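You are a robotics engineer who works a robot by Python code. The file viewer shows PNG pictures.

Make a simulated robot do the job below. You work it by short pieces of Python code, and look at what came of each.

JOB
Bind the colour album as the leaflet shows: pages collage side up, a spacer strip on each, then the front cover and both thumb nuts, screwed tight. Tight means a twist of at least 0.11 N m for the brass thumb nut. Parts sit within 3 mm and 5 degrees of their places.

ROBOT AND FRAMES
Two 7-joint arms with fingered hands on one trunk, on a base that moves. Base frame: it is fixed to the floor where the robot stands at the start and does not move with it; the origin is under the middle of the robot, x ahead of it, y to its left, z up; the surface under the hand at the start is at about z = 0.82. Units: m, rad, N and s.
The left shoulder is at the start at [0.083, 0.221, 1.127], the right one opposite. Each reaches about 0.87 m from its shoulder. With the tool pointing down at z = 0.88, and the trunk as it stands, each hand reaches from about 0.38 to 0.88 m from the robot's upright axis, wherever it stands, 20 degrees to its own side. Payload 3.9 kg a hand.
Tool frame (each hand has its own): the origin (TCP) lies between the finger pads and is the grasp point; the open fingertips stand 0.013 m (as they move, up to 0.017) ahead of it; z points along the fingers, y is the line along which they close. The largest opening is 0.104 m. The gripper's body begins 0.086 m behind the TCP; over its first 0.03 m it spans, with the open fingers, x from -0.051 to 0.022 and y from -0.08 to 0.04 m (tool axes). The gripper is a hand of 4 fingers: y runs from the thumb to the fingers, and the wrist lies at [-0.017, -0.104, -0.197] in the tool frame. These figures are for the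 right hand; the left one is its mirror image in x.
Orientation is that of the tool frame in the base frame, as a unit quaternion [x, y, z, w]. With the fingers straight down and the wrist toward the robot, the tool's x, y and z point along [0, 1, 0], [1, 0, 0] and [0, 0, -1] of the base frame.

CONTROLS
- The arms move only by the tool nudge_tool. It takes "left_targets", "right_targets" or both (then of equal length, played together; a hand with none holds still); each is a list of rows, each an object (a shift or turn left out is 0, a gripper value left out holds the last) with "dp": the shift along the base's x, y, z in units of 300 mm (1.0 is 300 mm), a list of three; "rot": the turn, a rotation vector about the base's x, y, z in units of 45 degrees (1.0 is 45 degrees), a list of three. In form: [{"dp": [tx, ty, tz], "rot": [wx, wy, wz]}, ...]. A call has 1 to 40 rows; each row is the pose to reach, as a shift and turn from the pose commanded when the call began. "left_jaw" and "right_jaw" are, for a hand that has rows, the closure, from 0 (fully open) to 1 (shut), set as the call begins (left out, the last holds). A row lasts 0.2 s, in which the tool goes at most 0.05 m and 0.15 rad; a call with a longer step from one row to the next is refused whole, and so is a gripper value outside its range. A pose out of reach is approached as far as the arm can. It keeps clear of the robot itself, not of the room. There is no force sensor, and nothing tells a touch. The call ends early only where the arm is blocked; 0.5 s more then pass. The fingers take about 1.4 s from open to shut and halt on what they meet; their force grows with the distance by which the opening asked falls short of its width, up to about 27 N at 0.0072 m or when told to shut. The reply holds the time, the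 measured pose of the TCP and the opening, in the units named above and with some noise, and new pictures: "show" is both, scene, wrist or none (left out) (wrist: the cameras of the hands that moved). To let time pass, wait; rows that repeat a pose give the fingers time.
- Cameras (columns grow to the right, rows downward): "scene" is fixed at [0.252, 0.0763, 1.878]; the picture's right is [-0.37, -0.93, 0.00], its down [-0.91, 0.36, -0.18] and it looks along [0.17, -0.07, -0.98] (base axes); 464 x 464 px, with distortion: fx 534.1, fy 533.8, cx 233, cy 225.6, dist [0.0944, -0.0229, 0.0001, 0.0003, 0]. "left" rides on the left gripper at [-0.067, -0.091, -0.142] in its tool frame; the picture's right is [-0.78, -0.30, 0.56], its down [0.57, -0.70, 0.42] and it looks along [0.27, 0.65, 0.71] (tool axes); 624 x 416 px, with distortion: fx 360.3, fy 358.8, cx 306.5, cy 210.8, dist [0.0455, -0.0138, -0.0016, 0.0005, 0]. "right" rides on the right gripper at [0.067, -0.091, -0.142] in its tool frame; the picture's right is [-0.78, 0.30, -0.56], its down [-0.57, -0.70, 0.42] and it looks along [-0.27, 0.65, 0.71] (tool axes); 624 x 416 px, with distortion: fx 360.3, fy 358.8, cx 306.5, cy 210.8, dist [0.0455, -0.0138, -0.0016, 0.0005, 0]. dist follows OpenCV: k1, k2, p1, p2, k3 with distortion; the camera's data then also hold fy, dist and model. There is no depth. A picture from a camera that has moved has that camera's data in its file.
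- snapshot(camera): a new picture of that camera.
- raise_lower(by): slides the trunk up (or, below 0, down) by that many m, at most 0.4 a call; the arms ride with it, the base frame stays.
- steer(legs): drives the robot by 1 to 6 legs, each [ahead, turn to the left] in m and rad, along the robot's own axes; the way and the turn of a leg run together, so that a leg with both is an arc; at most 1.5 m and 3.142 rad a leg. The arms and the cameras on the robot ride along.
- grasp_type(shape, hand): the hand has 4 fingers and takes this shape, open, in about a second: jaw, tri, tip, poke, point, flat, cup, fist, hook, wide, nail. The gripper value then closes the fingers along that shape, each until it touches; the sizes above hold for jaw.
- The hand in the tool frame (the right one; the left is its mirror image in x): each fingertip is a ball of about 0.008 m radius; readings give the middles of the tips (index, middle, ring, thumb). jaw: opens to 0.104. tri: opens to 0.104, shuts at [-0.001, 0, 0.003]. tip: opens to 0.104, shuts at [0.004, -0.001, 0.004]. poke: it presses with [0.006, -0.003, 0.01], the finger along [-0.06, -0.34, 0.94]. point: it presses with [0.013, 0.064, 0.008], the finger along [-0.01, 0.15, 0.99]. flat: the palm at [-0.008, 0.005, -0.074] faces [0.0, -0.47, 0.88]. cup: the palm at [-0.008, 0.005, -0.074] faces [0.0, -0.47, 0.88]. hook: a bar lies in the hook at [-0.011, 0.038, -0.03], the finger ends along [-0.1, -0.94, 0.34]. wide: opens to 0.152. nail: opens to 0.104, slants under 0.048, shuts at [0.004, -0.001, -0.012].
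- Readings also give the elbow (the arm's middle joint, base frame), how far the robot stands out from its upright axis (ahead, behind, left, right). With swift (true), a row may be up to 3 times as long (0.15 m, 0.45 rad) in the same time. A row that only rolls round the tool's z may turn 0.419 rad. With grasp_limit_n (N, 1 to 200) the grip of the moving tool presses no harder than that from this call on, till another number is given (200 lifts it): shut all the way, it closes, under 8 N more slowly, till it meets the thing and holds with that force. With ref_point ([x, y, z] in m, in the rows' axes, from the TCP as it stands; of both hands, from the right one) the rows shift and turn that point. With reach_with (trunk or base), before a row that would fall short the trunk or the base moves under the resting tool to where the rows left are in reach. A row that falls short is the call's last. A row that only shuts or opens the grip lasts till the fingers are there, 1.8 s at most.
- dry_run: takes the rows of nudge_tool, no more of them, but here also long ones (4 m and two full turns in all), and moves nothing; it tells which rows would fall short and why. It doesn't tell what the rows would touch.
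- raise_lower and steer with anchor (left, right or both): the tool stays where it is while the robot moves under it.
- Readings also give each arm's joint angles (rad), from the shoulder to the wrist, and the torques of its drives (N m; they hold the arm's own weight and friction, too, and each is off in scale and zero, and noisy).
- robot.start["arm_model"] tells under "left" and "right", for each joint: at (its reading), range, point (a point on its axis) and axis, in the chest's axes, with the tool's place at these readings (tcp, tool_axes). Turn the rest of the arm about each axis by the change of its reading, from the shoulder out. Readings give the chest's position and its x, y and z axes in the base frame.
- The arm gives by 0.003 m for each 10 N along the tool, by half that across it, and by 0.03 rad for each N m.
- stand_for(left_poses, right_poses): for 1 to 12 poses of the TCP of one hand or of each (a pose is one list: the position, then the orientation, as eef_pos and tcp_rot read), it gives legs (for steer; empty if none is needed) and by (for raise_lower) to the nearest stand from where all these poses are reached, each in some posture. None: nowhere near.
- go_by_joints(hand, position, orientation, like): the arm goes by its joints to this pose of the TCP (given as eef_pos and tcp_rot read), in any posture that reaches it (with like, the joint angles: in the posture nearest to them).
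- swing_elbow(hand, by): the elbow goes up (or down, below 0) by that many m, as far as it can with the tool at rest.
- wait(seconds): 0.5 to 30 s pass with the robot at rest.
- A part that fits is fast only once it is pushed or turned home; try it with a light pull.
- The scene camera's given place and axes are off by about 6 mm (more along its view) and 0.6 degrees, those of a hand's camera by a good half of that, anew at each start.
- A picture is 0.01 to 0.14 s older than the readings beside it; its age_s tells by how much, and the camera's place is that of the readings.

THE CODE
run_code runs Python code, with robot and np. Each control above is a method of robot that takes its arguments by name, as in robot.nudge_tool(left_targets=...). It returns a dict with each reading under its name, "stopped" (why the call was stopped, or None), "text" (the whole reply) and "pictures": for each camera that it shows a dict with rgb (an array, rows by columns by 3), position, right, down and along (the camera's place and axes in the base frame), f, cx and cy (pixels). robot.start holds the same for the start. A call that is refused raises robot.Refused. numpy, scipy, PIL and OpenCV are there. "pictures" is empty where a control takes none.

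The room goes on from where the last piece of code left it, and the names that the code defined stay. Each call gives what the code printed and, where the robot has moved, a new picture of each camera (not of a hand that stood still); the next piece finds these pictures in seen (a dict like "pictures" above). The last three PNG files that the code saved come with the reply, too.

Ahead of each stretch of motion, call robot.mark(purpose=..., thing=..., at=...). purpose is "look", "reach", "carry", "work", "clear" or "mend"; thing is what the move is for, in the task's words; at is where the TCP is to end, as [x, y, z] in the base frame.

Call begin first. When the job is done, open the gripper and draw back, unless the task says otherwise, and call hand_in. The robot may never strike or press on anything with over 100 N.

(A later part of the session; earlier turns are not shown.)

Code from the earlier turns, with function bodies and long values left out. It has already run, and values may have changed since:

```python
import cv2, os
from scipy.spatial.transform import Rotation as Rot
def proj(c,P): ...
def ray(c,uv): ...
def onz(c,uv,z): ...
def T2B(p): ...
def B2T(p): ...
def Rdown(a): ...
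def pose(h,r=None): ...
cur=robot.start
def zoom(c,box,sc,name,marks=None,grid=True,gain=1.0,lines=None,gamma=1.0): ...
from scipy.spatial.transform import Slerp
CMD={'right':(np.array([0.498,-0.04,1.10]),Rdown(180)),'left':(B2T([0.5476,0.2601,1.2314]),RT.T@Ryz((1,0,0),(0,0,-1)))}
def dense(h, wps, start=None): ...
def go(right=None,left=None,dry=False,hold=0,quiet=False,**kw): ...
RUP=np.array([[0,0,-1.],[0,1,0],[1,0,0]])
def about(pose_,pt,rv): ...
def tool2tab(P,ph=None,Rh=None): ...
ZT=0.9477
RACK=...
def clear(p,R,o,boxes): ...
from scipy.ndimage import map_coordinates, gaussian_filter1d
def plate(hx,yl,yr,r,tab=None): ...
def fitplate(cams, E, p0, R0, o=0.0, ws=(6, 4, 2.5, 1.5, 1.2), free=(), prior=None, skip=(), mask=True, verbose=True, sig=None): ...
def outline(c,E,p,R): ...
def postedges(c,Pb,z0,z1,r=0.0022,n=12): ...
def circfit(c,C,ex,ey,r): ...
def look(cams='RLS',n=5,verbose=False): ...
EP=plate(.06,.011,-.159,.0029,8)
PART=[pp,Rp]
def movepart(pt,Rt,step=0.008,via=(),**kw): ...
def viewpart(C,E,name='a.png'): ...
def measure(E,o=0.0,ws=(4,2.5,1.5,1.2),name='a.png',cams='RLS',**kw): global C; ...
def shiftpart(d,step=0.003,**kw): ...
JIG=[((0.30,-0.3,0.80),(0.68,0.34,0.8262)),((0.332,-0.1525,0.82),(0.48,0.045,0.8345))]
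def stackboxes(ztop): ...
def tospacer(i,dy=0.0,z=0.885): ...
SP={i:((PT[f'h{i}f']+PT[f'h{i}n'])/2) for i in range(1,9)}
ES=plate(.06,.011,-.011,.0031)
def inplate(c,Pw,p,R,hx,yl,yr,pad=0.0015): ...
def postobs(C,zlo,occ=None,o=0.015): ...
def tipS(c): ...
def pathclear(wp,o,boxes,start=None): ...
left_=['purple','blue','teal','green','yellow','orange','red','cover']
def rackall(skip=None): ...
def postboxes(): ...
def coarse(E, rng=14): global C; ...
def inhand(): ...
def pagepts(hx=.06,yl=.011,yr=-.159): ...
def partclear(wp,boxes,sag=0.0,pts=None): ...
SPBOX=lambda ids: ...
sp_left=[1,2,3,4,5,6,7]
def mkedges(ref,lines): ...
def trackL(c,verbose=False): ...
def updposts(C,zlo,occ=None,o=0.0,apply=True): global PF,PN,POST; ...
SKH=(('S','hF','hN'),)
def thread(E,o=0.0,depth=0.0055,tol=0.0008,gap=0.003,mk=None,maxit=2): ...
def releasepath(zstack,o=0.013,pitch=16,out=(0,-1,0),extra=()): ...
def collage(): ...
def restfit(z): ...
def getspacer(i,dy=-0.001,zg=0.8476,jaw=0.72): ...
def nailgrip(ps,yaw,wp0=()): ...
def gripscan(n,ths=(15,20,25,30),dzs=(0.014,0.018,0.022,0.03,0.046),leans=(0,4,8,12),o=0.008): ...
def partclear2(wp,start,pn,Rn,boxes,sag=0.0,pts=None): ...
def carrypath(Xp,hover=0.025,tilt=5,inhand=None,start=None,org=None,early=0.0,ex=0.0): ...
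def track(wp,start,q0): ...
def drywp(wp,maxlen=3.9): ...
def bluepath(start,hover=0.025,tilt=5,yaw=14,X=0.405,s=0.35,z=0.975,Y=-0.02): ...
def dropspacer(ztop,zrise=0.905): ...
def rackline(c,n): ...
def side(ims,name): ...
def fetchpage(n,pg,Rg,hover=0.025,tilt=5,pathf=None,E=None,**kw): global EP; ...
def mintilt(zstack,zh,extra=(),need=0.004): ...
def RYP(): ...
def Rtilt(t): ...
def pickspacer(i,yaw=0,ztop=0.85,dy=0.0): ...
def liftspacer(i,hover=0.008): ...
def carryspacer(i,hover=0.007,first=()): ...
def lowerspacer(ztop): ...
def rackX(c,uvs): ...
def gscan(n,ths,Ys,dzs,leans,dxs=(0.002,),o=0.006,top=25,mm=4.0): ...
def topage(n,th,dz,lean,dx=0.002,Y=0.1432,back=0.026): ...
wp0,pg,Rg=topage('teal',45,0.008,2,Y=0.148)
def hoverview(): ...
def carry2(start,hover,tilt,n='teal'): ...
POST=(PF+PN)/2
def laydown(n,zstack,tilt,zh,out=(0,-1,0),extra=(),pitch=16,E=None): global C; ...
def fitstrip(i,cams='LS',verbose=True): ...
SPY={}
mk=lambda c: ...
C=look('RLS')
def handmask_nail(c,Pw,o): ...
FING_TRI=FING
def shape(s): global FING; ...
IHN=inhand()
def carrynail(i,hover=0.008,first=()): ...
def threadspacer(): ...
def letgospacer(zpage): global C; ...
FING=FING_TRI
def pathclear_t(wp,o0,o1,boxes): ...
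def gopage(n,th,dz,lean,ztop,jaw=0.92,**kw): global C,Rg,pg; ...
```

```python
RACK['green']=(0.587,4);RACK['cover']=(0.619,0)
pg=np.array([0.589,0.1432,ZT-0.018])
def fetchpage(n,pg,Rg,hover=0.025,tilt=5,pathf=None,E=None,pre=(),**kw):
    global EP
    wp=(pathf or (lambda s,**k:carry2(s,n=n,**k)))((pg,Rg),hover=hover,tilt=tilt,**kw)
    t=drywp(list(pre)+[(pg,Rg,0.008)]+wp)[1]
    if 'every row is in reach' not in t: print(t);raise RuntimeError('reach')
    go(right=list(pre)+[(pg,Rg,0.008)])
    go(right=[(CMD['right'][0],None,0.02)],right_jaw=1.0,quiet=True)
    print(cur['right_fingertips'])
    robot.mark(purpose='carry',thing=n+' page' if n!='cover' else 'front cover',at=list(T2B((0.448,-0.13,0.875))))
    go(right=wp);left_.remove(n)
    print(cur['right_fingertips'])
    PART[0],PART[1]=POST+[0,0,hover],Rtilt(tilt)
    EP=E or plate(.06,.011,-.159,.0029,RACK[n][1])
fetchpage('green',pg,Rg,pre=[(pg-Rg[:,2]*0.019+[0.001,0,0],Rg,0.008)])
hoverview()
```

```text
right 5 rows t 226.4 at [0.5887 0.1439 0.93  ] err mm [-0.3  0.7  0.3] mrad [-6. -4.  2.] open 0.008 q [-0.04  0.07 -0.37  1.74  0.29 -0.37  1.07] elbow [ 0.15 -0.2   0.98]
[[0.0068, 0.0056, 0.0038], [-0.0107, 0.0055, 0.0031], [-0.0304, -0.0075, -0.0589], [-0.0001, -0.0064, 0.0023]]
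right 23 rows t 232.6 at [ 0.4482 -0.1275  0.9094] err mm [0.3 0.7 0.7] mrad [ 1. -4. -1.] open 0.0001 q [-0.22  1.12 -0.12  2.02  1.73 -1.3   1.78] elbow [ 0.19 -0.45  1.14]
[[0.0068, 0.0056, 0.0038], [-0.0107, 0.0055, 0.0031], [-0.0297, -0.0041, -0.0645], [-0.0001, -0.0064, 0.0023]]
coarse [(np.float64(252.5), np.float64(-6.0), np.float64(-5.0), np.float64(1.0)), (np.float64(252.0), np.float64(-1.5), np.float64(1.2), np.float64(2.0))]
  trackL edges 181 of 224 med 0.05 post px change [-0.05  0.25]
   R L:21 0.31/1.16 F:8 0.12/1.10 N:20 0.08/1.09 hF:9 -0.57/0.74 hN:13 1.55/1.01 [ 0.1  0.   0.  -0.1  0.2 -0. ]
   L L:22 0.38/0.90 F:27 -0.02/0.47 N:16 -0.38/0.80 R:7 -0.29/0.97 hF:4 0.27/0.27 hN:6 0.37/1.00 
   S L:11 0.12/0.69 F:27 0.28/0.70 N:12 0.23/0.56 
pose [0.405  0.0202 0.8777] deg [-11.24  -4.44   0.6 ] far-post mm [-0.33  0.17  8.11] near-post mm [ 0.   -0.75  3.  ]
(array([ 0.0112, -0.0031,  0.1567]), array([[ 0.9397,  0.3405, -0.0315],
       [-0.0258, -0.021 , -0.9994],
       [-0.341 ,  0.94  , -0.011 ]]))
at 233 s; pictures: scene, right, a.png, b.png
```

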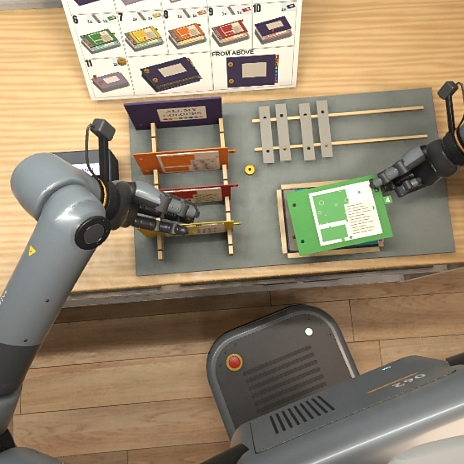

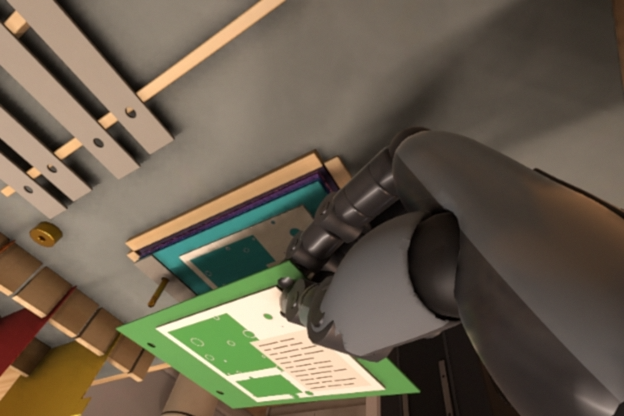

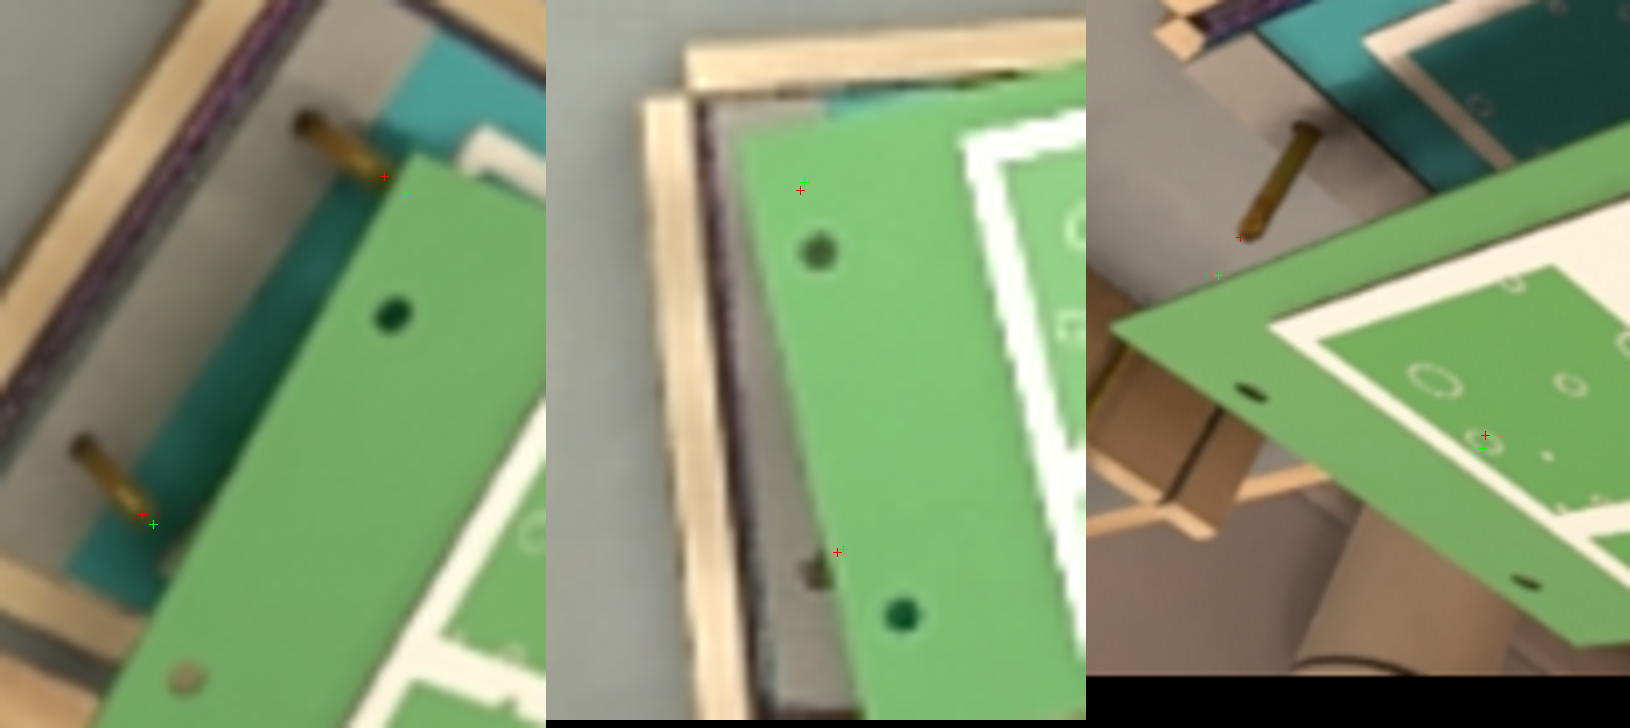

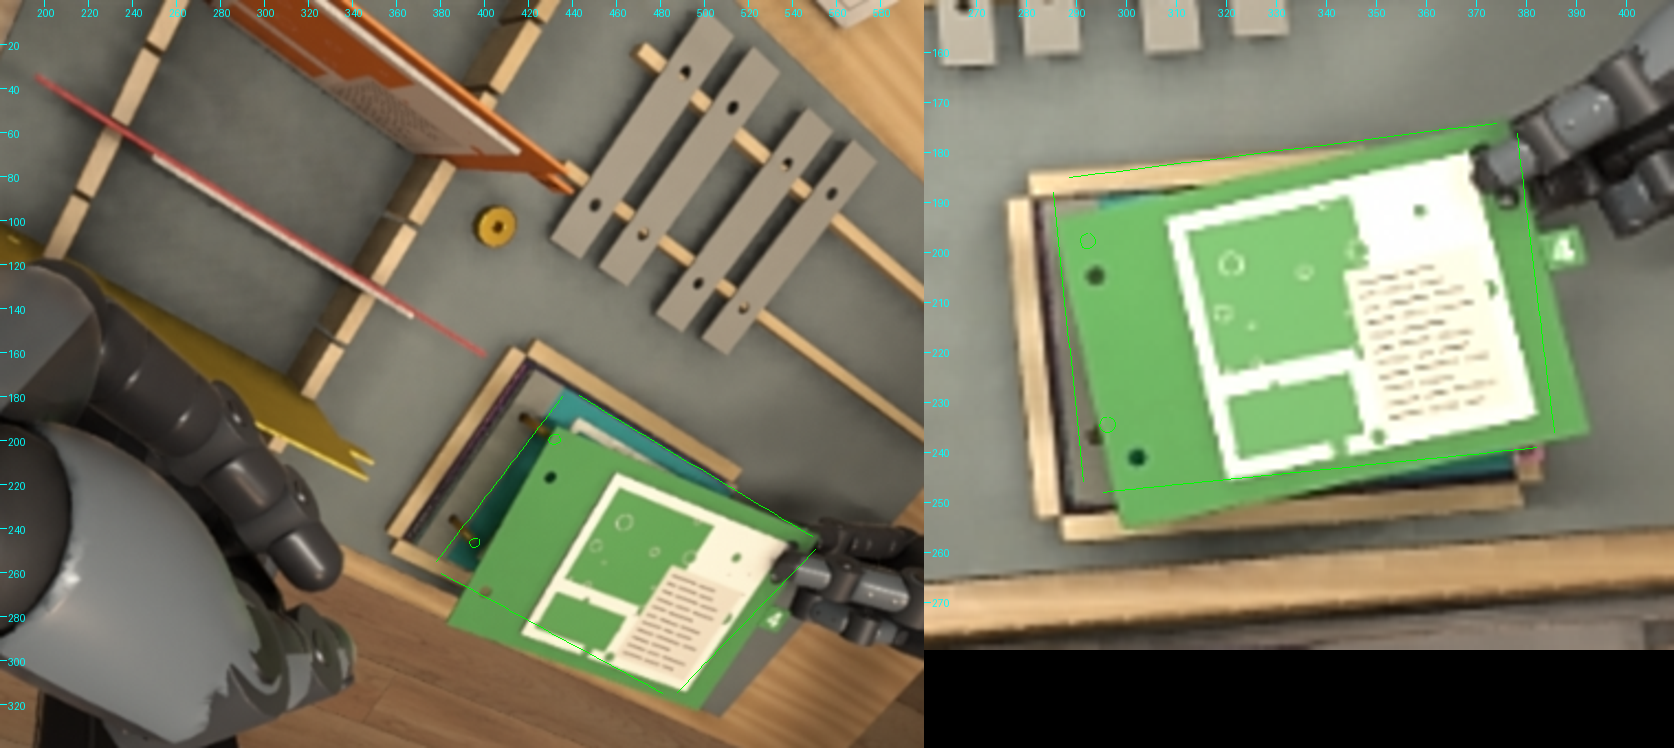

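```python
def coarse(E,yaws=np.arange(-3,12.1,1.0),rolls=np.arange(-9,6.1,1.0),pitches=np.arange(-10,10.1,1.67)):
    global C
    C=look('RLS')
    P_=np.vstack([E[k][0] for k in 'LFNR']);G={}
    for k,c in C.items():
        A=cv2.GaussianBlur(np.asarray(c['rgb'],np.float32),(0,0),1.5)
        G[k]=np.minimum(np.sqrt((cv2.Sobel(A,cv2.CV_32F,1,0)**2+cv2.Sobel(A,cv2.CV_32F,0,1)**2).sum(2)),120)
    ph,Rh=pose('right');piv=ph+Rh@[0,0,0.003]
    def score(x):
        p,R=about(PART,piv,x[:3]);p=p+x[3:];Pw=T2B(p+P_@R.T);s=0
        for k,c in C.items():
            uv=proj(c,Pw);s+=map_coordinates(G[k],[uv[:,1],uv[:,0]],order=1).mean()
        return s
    cand=[(score(np.r_[np.radians([a,b,g]),0,0,0]),a,b,g) for a in rolls for b in pitches for g in yaws]
    cand.sort(reverse=True);print('coarse',[np.round(c_,1).tolist() for c_ in cand[:3]])
    PART[0],PART[1]=about(PART,piv,np.radians(cand[0][1:]))
PART[0],PART[1]=POST+[0,0,0.025],Rtilt(5)
hoverview()
```

```text
coarse [[307.9, -1.0, 0.0, 6.0], [303.8, -1.0, 1.7, 6.0], [297.1, 0.0, 0.0, 6.0]]
  trackL edges 181 of 224 med 0.06 post px change [-0.05  0.25]
   R L:30 -0.03/0.13 F:30 -0.00/0.61 N:30 0.03/0.13 R:3 -0.93/0.12 hF:16 -0.04/0.24 hN:16 0.06/0.15 [-0.6  0.1 -0.3 -0.8 -1.1 -0.2]
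   L L:30 0.01/0.30 F:29 -0.05/0.48 N:30 0.13/0.35 R:18 -0.13/0.07 hF:16 -0.05/0.22 hN:16 0.24/0.45 
   S L:30 -0.08/0.14 F:28 0.13/0.47 N:30 0.02/0.18 R:15 0.33/0.08 
pose [0.3889 0.0168 0.8956] deg [-5.94  0.84  6.88] far-post mm [-16.62   0.32  22.61] near-post mm [-15.99  -7.65  24.27]
(array([-0.0056, -0.0207,  0.1552]), array([[ 0.973 ,  0.2302,  0.0179],
       [ 0.0464, -0.1191, -0.9918],
       [-0.2262,  0.9658, -0.1266]]))
at 233 s; pictures: a.png, b.png
```

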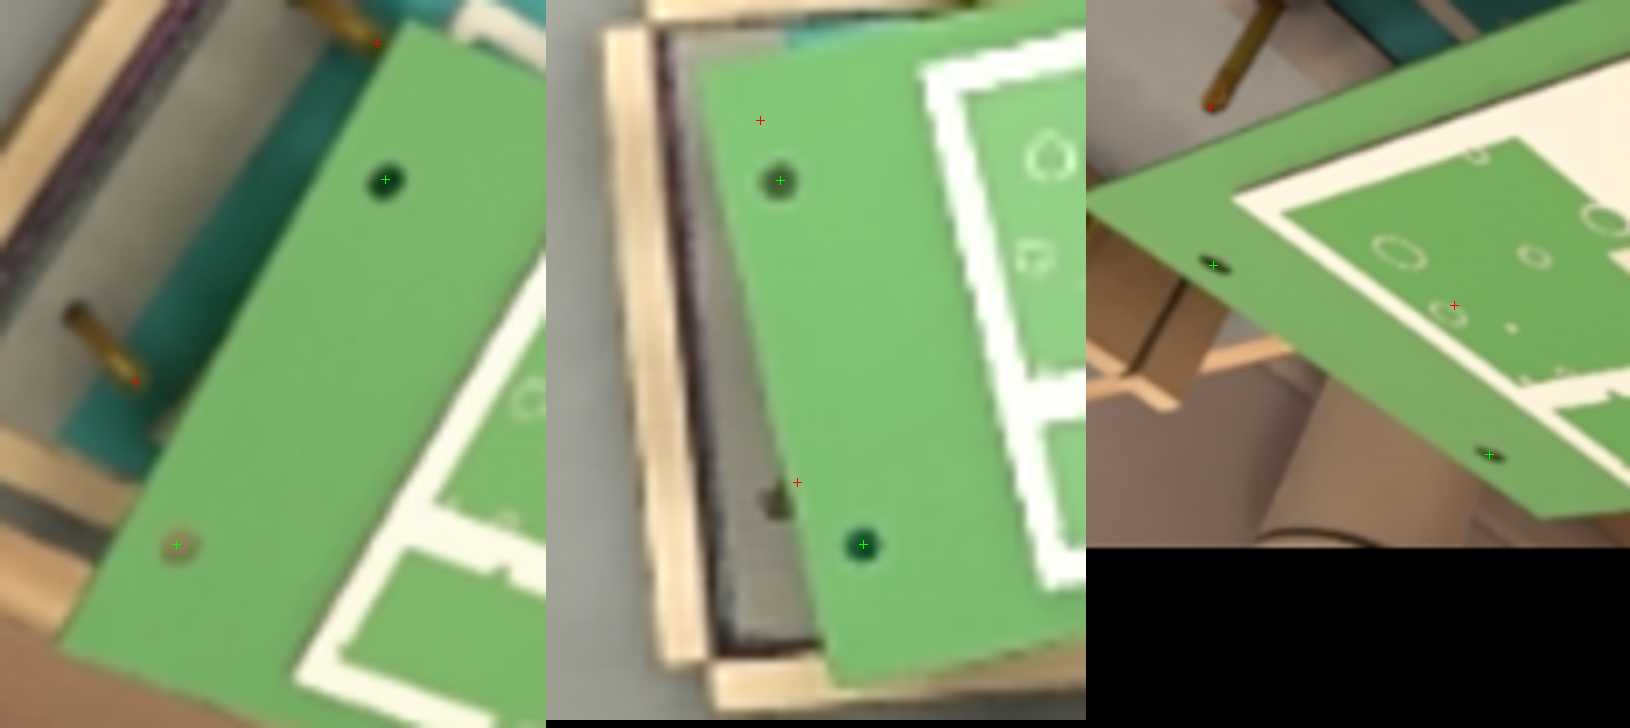

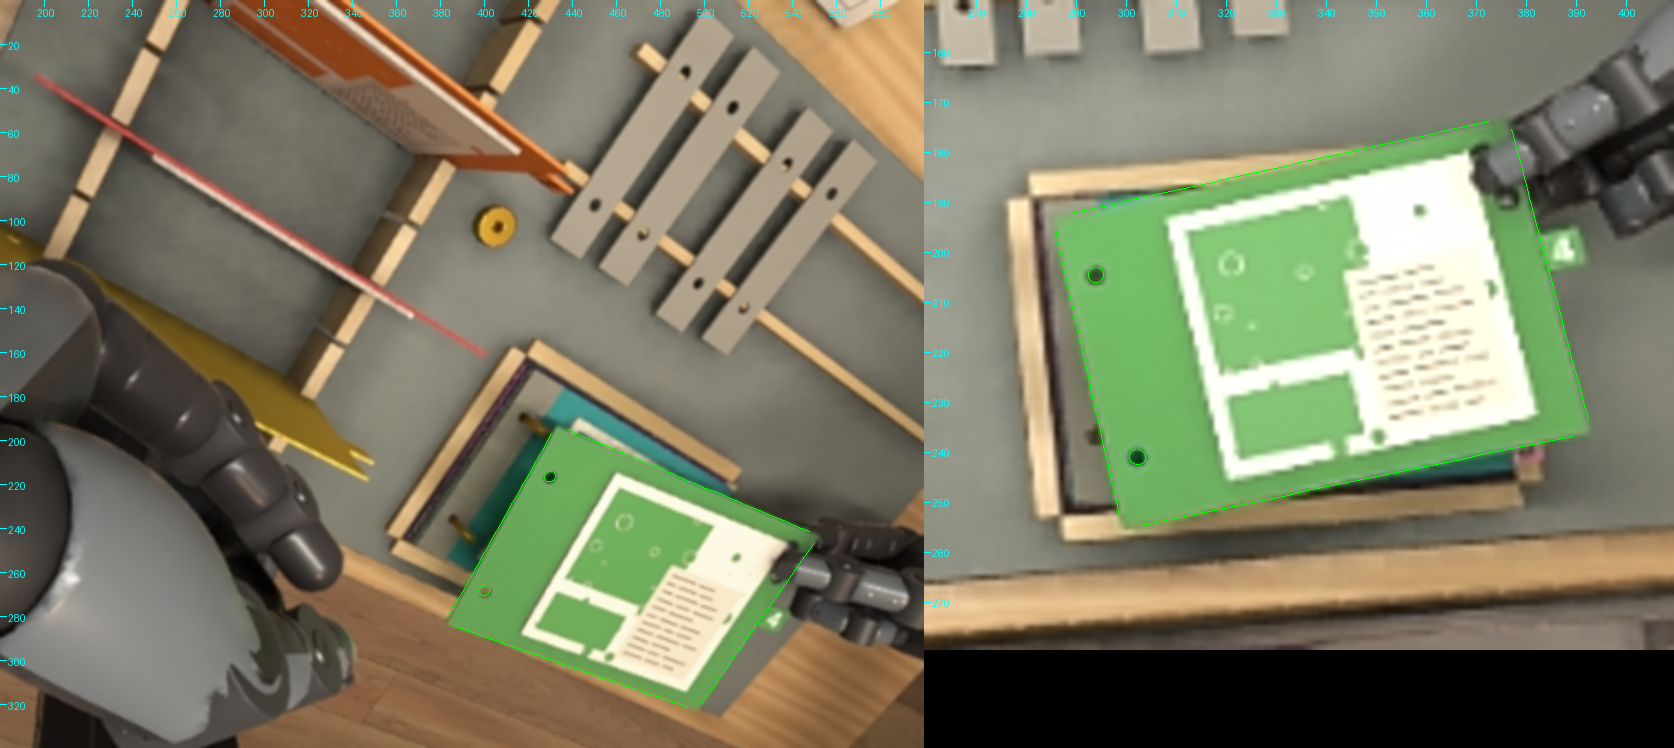

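```python
movepart(POST+[0,0,.0045],Rtilt(7))
measure(EP,skip=SKH,name=None);print(inhand()[0],cur['right_fingertips'])
thread(EP)
```

```text
right 5 rows t 233.9 at [ 0.4473 -0.1304  0.8926] err mm [ 0.3 -0.4 -0.9] mrad [ 3. -2. -0.] open 0.0001 q [-0.31  1.11 -0.1   2.07  1.65 -1.19  1.86] elbow [ 0.17 -0.45  1.14]
  trackL edges 181 of 224 med 0.04 post px change [-0.06 -0.07]
   R L:30 0.03/0.32 F:30 -0.04/0.60 N:30 0.07/0.11 R:6 -0.12/0.39 hF:16 0.03/0.43 hN:16 0.16/0.22 [-0.   0.7 -0.3 -1.8  0.4 -0.5]
   L L:30 0.01/0.19 F:30 0.05/0.11 N:30 0.06/0.07 R:17 -0.24/0.04 hF:15 0.00/0.50 hN:16 -0.01/0.53 
   S L:30 -0.11/0.14 F:30 0.17/0.46 N:30 0.03/0.12 R:17 0.32/0.11 
pose [0.4053 0.0207 0.8765] deg [-7.01  0.57  0.27] far-post mm [0.02 0.15 3.87] near-post mm [0.15 0.21 4.78]
[-0.005 -0.022  0.156] [[0.0068, 0.0056, 0.0038], [-0.0107, 0.0055, 0.0031], [-0.0297, -0.0041, -0.0645], [0.0006, -0.0057, 0.0021]]
right 5 rows t 235.2 at [ 0.4485 -0.1316  0.8838] err mm [ 1.5 -1.5  0.1] mrad [ 1. -4.  4.] open 0.0001 q [-0.29  1.1  -0.13  2.04  1.64 -1.18  1.84] elbow [ 0.17 -0.45  1.14]
  expect z -5.5 [4.67, 12.45, 5.67, 2.03, -0.07, 0.38, -0.1]
  trackL edges 181 of 224 med 0.05 post px change [-0.06  0.2 ]
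   R L:30 -0.01/0.35 F:30 -0.05/0.48 N:30 0.02/0.10 R:5 -0.67/0.34 [-0.2  0.4 -0.2 -1.3  0.  -0.5]
   L L:30 0.08/0.19 F:29 0.14/0.18 N:30 0.24/0.56 R:17 -0.11/0.06 
   S L:28 -0.22/0.18 F:30 0.08/0.40 N:30 0.09/0.14 R:16 0.37/0.33 
pose [0.4059 0.0203 0.8665] deg [-6.84  0.33  0.2 ] far-post mm [ 0.71 -0.22 -5.92] near-post mm [ 0.83 -0.1  -5.31]
at 235 s; pictures: scene, right, a.png
```

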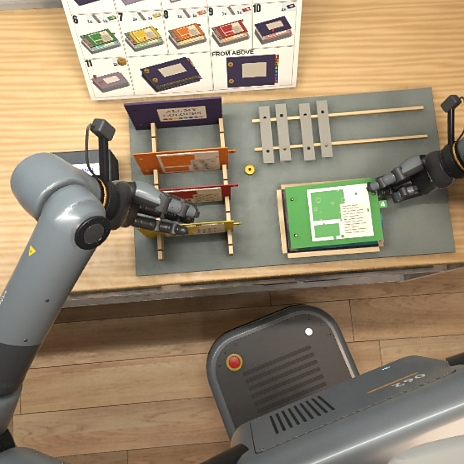

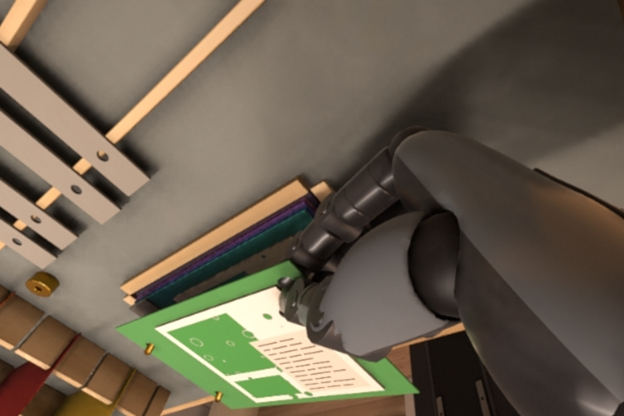

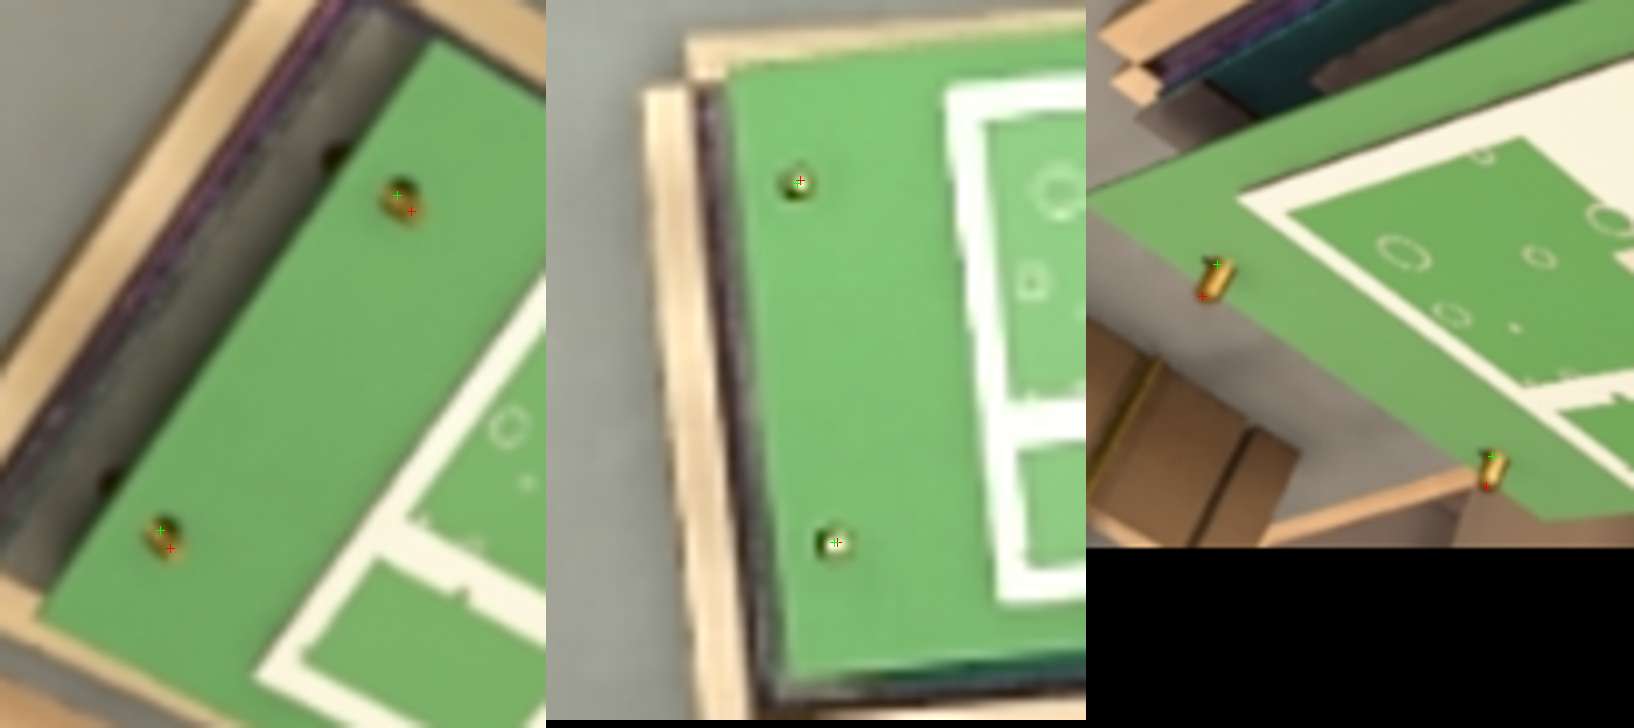

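```python
def tabboxes(kmin,ztop): return [((0.345,-0.156,0.83),(0.4655-0.0146*(kmin-1),-0.138,ztop))]
ZS=0.8477;ex=tabboxes(5,ZS-0.002);t=mintilt(ZS,ZS+0.005,ex);print(t)
laydown('green page',ZS,t,ZS+0.005,extra=ex)
restfit(ZS+0.0016);
```

```text
11.0
  clearance (np.float64(0.004284568546257184), np.str_('m'))
right 5 rows t 236.5 at [ 0.446  -0.1284  0.8803] err mm [-0.4  0.3 -0.7] mrad [3. 1. 1.] open 0.0001 q [-0.28  1.12 -0.16  2.08  1.56 -1.18  1.92] elbow [ 0.18 -0.45  1.15]
  lay-down z 0.881 -> 0.875 clear mid (np.float64(0.005712173027921106), np.str_('m')) end (np.float64(0.014657442615380968), np.str_('i'))
right 11 rows t 240.8 at [ 0.4468 -0.1715  0.8894] err mm [0.4 0.1 0.4] mrad [ 0. -1.  0.] open 0.0145 q [-0.35  1.29 -0.14  2.21  1.37 -1.2   2.11] elbow [ 0.18 -0.47  1.19]
  trackL edges 180 of 224 med 0.05 post px change [0.   0.01]
resting page: centre off [  1.5   1.1 848.9] deg [0.  0.1 0.9]
at 241 s; pictures: scene, right, a.png
```

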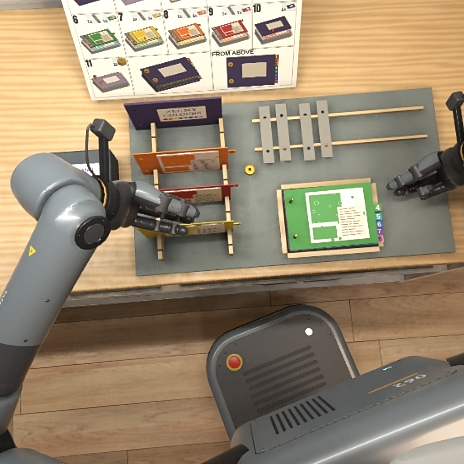

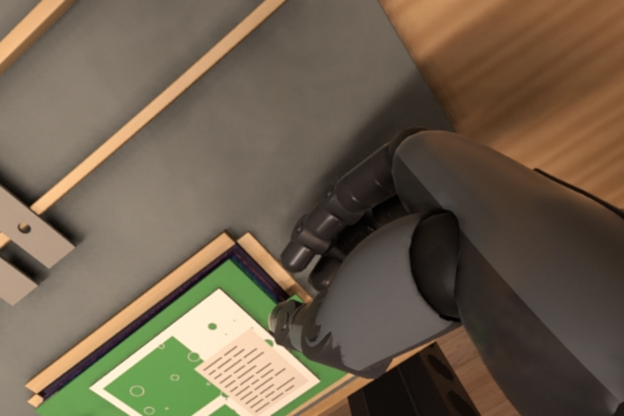

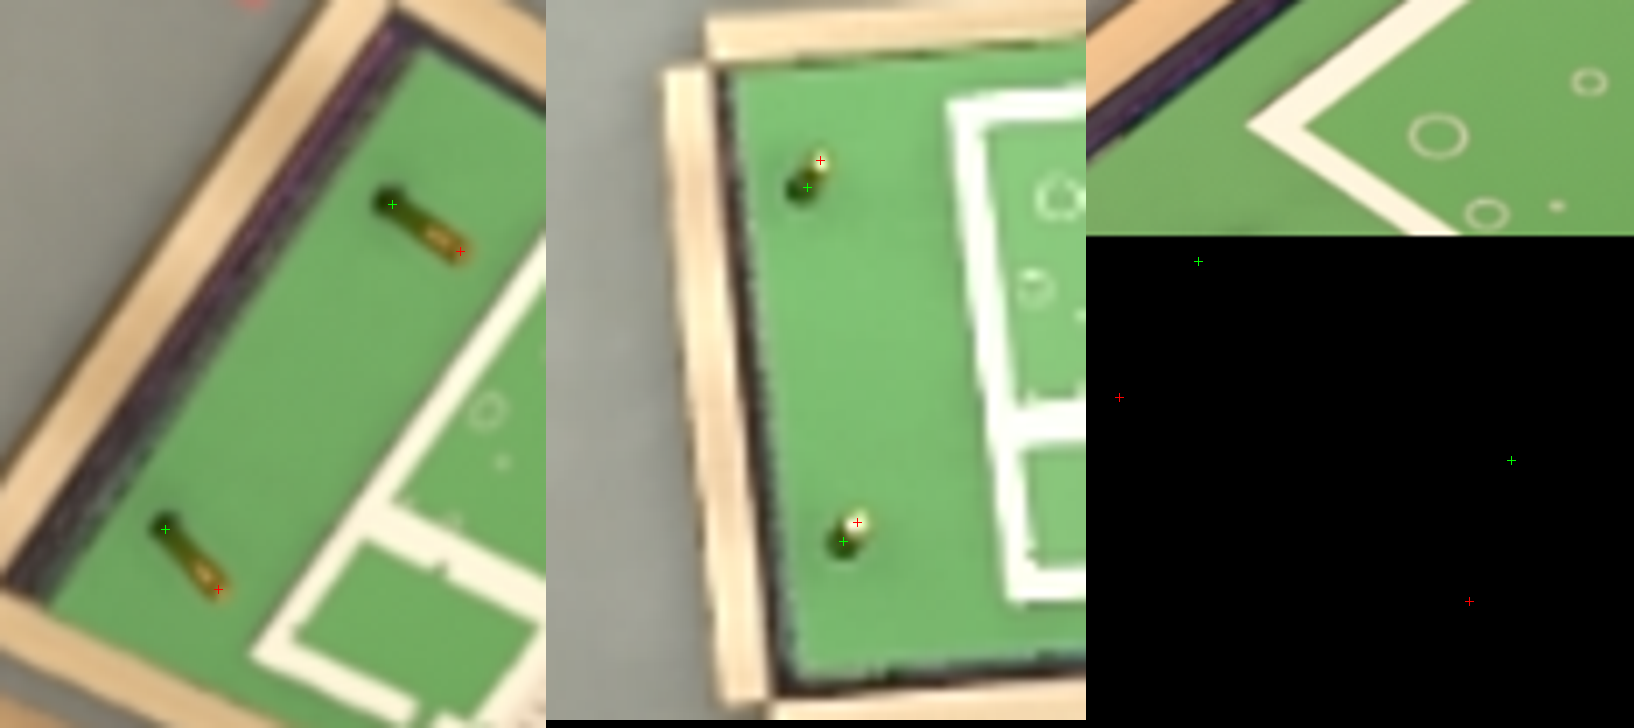

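```python
c=C['R'];ph,Rh=pose('right')
def toolray(uv): 
    d=Rh.T@B2T(ray(c,np.array(uv,float))[0]);o=Rh.T@(B2T(c['position'])-ph);return o,d
for nm,uv,x in(('DIP pin (tip y .0045)',(305,227.5),0.0155),('ball',(307,265),0.0079),('DIP pin (tip y .0131)',(309,214),0.016),('ball',(310,250),0.0083)):
    o,d=toolray(uv);print(nm,np.round(o+d*(x-o[0])/d[0],4))
for i in (4,3):
    p,y=fitstrip(i,verbose=False);print(i,p,round(y,2),'SP',SP[i])
```

```text
DIP pin (tip y .0045) [ 0.0155  0.0196 -0.0165]
ball [ 0.0079  0.0017 -0.0172]
DIP pin (tip y .0131) [ 0.016   0.0289 -0.0158]
ball [ 0.0083  0.0111 -0.0153]
4 [ 0.5872 -0.0611  0.8398] -0.03 SP [ 0.5874 -0.0616  0.8393]
3 [ 0.5836 -0.0258  0.8398] -0.05 SP [ 0.5839 -0.0263  0.8393]
at 241 s; pictures: none, as the robot has not moved
```

```python
def sweepspacer(i,j,ztop,dist=0.018):
    global C
    p,R=CMD['right'];gap=(SP[i][1]+SP[j][1])/2;t=np.array([SP[i][0]-0.001,gap-0.0242,0.8478]);Rs=Rdown(90.5)
    mid=Slerp([0,1],Rot.from_matrix([R,Rs]))(0.5).as_matrix()
    wp=[((p+t)/2*[1,1,0]+[0,0,0.915],mid,0.035,1.5),(t+[0,0,0.026],Rs,0.035),(t+[0,0,0.008],Rs,0.01)]
    print('  path',pathclear(wp[:2],0.03,JIG+SPBOX(sp_left)+postboxes()+rackall()+stackboxes(ztop)))
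    robot.mark(purpose='reach',thing='spacer strip',at=list(T2B(t)))
    go(right=wp,right_jaw=0.7,grasp_limit_n=14)
    ft=tool2tab(cur['right_fingertips']);e=gap-ft[:2,1].mean();print('  ',np.round(ft[[0,1,3]]-SP[i],4).tolist(),'gap off',e)
    t=t+[0,np.clip(e,-.002,.002),0];e_=np.array([SP[i][0]+0.0045,SP[i][1]-dist,0.872])
    robot.mark(purpose='work',thing='spacer strip',at=list(T2B(t+[0,-dist,0])))
    go(right=[(t,Rs,0.004),(t+[0,-dist-0.001,-0.0005],Rs,0.006),(t+[0,-dist,0.01],Rs,0.008),(e_,Rs,0.012)])
    SP[i]=SP[i]+[0,-dist,0]
    robot.mark(purpose='reach',thing='spacer strip',at=list(T2B(SP[i]+[0.0045,0,-0.008])))
    shape('nail')
    C=look('RLS')
    for k in (i,j):
        p,R,dc=fitplate(C,ES,SP[k].copy(),np.eye(3),0.095,ws=(7,5,3,2,1.2),free=('R',),prior=[.01,.01,.0002,.002,.002,.1])
        SPY[k]=np.degrees(Rot.from_matrix(R).as_rotvec()[2]);print(k,p,SPY[k],'was',SP[k]);SP[k]=np.r_[p[:2],0.8393]
    L=lambda c:sum([outline(c,ES,SP[k],Rot.from_euler('z',np.radians(SPY[k])).as_matrix()) for k in(i,j)],[])
    side([zoom(C['R'],(100,130,400,416),3,None,gamma=.7,lines=L(C['R'])),zoom(C['L'],(430,0,624,190),4,None,lines=L(C['L']))],'a.png')
sweepspacer(4,3,0.852)
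```

```text
path (np.float64(22.9), 'i', 23, 24)
right 26 rows t 246.3 at [ 0.5868 -0.0665  0.8556] err mm [ 0.4  1.7 -0.2] mrad [ 0.  0. -2.] open 0.0312 q [ 0.39  0.94 -0.57  1.66  1.5  -1.07 -0.91] elbow [ 0.32 -0.36  1.12]
   [[-0.0101, 0.018, 0.0123], [0.0091, 0.0182, 0.0122], [-0.0006, -0.0295, 0.0142]] gap off -0.00041003862209317704
right 9 rows t 248.5 at [ 0.5927 -0.0803  0.8728] err mm [ 0.8 -0.6  0.8] mrad [ 0.  0. -2.] open 0.0298 q [ 0.39  0.97 -0.54  1.67  1.53 -1.1  -0.92] elbow [ 0.31 -0.37  1.12]
   R L:20 0.01/0.08 N:8 -0.03/0.06 R:22 -0.01/0.38 hN:16 0.59/0.69 [ 0.7 -0.   0.2  0.2  1.1 -0.3]
   L L:22 -0.08/0.25 F:5 0.13/0.08 N:8 0.34/0.05 R:16 -0.27/0.06 hF:8 -0.21/0.18 hN:14 0.17/0.50 
   S L:20 -0.04/0.23 N:8 0.26/0.11 R:21 0.25/0.15 hN:14 0.52/0.30 
4 [ 0.588  -0.0779  0.8395] 3.218924305036684 was [ 0.5874 -0.0796  0.8393]
   R L:22 -0.08/0.06 N:8 0.05/0.04 R:20 -0.16/0.32 hN:16 0.04/0.28 [ 0.7 -0.1  0.2  0.1  1.1  0. ]
   L L:30 -0.12/0.30 F:8 0.02/0.06 N:8 0.33/0.06 R:30 -0.22/0.11 hF:12 -0.15/0.41 hN:16 -0.26/0.14 
   S L:24 -0.11/0.19 F:8 0.03/0.11 N:8 0.15/0.02 R:16 0.25/0.17 hN:16 -0.06/0.13 
3 [ 0.5836 -0.0259  0.8396] -0.039245125942827565 was [ 0.5839 -0.0263  0.8393]
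at 254 s; pictures: scene, right, a.png
```

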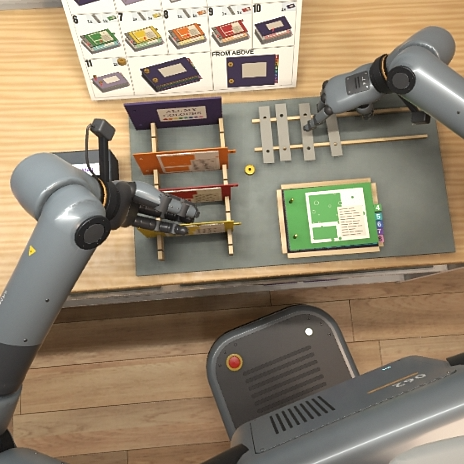

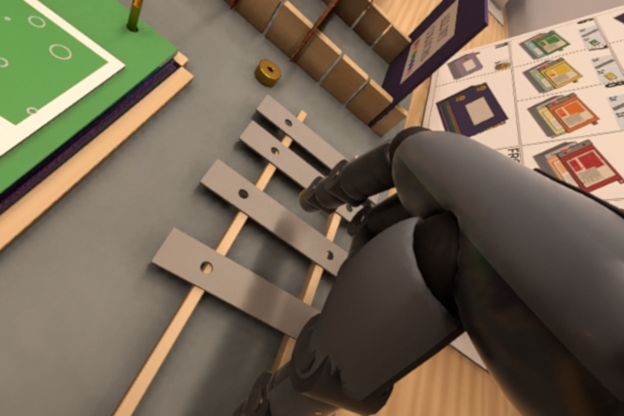

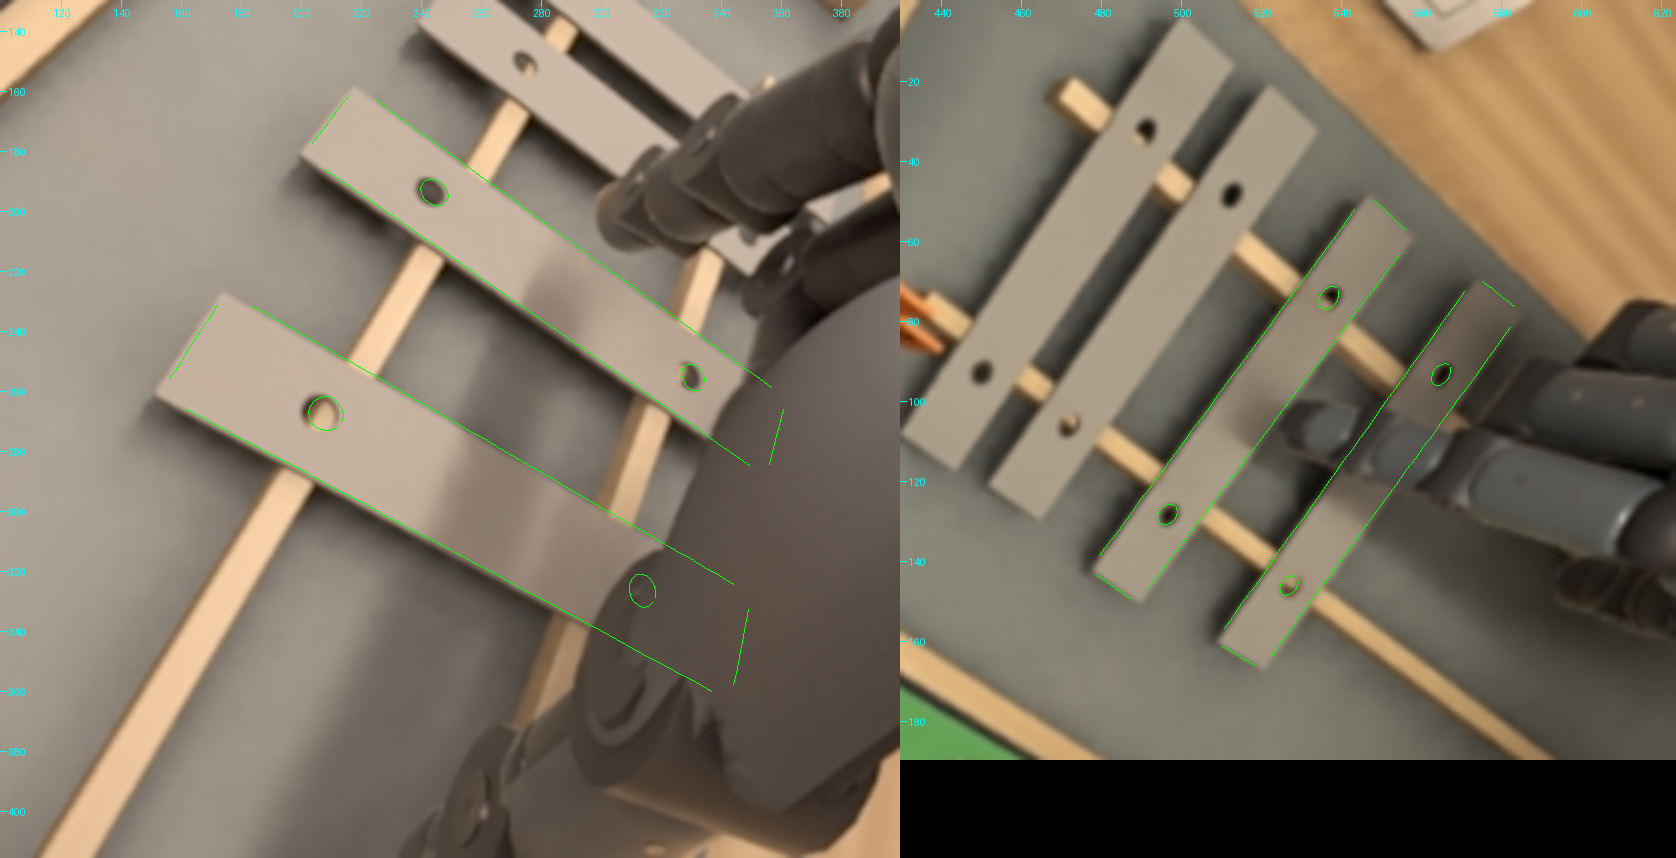

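```python
def nailpick(i,wp0=None,z=0.8311):
    Rs=Rdown(81+SPY[i]);t=SP[i]-Rs@np.array([0.0046,-0.0012,0]);t[2]=z
    wp=(wp0(t,Rs) if wp0 else [(t+[0,0,0.027],Rs,0.0045)])+[(t+[0,0,0.008],Rs,0.008),(t,Rs,0.0035)]
    robot.mark(purpose='reach',thing='spacer strip',at=list(T2B(t)))
    go(right=wp,right_jaw=0.73,grasp_limit_n=14)
    ft=tool2tab(cur['right_fingertips'])[[0,3]]-SP[i];print('  ',np.round(ft,4).tolist())
    if ft[:,2].max()>0.0058 or abs(ft[:,1]).min()<0.0175: raise RuntimeError('landing')
    go(right=[(CMD['right'][0],None,0.02)],right_jaw=1.0,grasp_limit_n=14,quiet=True)
    f=np.array(cur['right_fingertips']);print('  ',f[[0,3]].tolist(),np.round(tool2tab(f)[[0,3]]-SP[i],4).tolist())
    if not 0.028<f[0,1]-f[3,1]<0.037: raise RuntimeError('grip')
    p,R=CMD['right'];robot.mark(purpose='carry',thing='spacer strip',at=list(T2B((0.41,0.022,0.861))))
    go(right=[(p+[0,0,0.004],R,0.002),(p+[0,0,0.016],R,0.006)],quiet=True)
    f=np.array(cur['right_fingertips']);print('  ',f[[0,3]].tolist())
    if not 0.028<f[0,1]-f[3,1]<0.037: raise RuntimeError('grip')
    ph,Rh=pose('right');PART[0],PART[1]=ph+Rh@np.array([0.0046,(f[0,1]+f[3,1])/2-0.0005,-0.007]),Rh@IHN[1]
    measure(ES,o=0.0135,ws=(5,4,2.5,1.5,1.2),prior=[.003]*3+[.08]*3,name=None);print('  in hand',inhand()[0])
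    zoom(C['R'],(140,180,360,380),4,'c.png',gamma=.6,lines=outline(C['R'],ES,*PART))
nailpick(4)
if abs(inhand()[0][2]+0.007)<0.004: carrynail(4)
```

```text
right 12 rows t 257.0 at [ 0.5923 -0.0747  0.8309] err mm [-0.4  2.4 -0.2] mrad [ 0. -2.  5.] open 0.028 q [ 0.35  0.91 -0.57  1.62  1.44 -0.99 -0.86] elbow [ 0.31 -0.36  1.11]
   [[-0.0023, 0.0249, 0.0029], [0.0012, -0.02, 0.0044]]
   [[0.0079, 0.0127, -0.012], [-0.0001, -0.0177, -0.0133]] [[-0.0024, 0.0145, 0.003], [0.0025, -0.0166, 0.0043]]
   [[0.0073, 0.0124, -0.0119], [-0.0001, -0.0177, -0.0133]]
  trackL edges 160 of 224 med 0.06 post px change [-0.09  0.03]
   R L:12 -0.04/0.15 N:8 0.12/0.22 R:13 -0.06/0.20 hN:16 0.66/0.53 [ 0.2 -0.1  0.1  0.1  0.2 -0. ]
   L L:16 -0.15/0.25 F:6 0.01/0.08 N:8 0.32/0.10 R:13 -0.05/0.12 hN:16 -0.01/0.20 
   S L:13 0.03/0.13 N:8 -0.15/0.07 R:12 0.14/0.12 hN:16 -0.09/0.11 
pose [ 0.5877 -0.0788  0.8545] deg [ 1.64 -1.26  7.12] far-post mm [182.21 -95.18 -16.93] near-post mm [ 182.88 -103.49  -18.39]
  in hand [ 0.005  -0.0022 -0.0085]
right 11 rows t 262.5 at [0.41   0.0219 0.8727] err mm [-0.1  0.5  0.1] mrad [ 0. -3.  1.] open 0.0131 q [ 0.1   0.93 -0.75  2.29  0.75 -0.98 -0.04] elbow [ 0.24 -0.39  1.09]
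   [[0.0083, 0.0133, -0.0108], [-0.0115, -0.0033, -0.0503], [-0.0297, -0.006, -0.0588], [0.0003, -0.0184, -0.0133]]
  trackL edges 161 of 224 med 0.07 post px change [-0.08 -0.05]
   R L:11 0.08/0.08 N:8 -0.18/0.64 R:13 0.05/0.31 hN:16 0.65/0.66 [ 0.1  0.2 -0.  -0.1  0.1 -0.1]
   L L:16 0.04/0.52 F:8 0.03/0.10 N:8 0.08/0.05 R:9 0.19/0.25 hN:16 0.16/0.20 
   S L:12 0.03/0.15 N:8 -0.10/0.07 R:13 0.04/0.09 hN:12 0.29/0.28 
pose [0.4049 0.0218 0.8809] deg [-2.24 -0.43 -1.21] far-post mm [-0.31  0.4   8.92] near-post mm [-0.17  2.21  8.57]
  in hand [ 0.005  -0.0014 -0.0081]
at 263 s; pictures: scene, right, c.png, a.png, b.png
```

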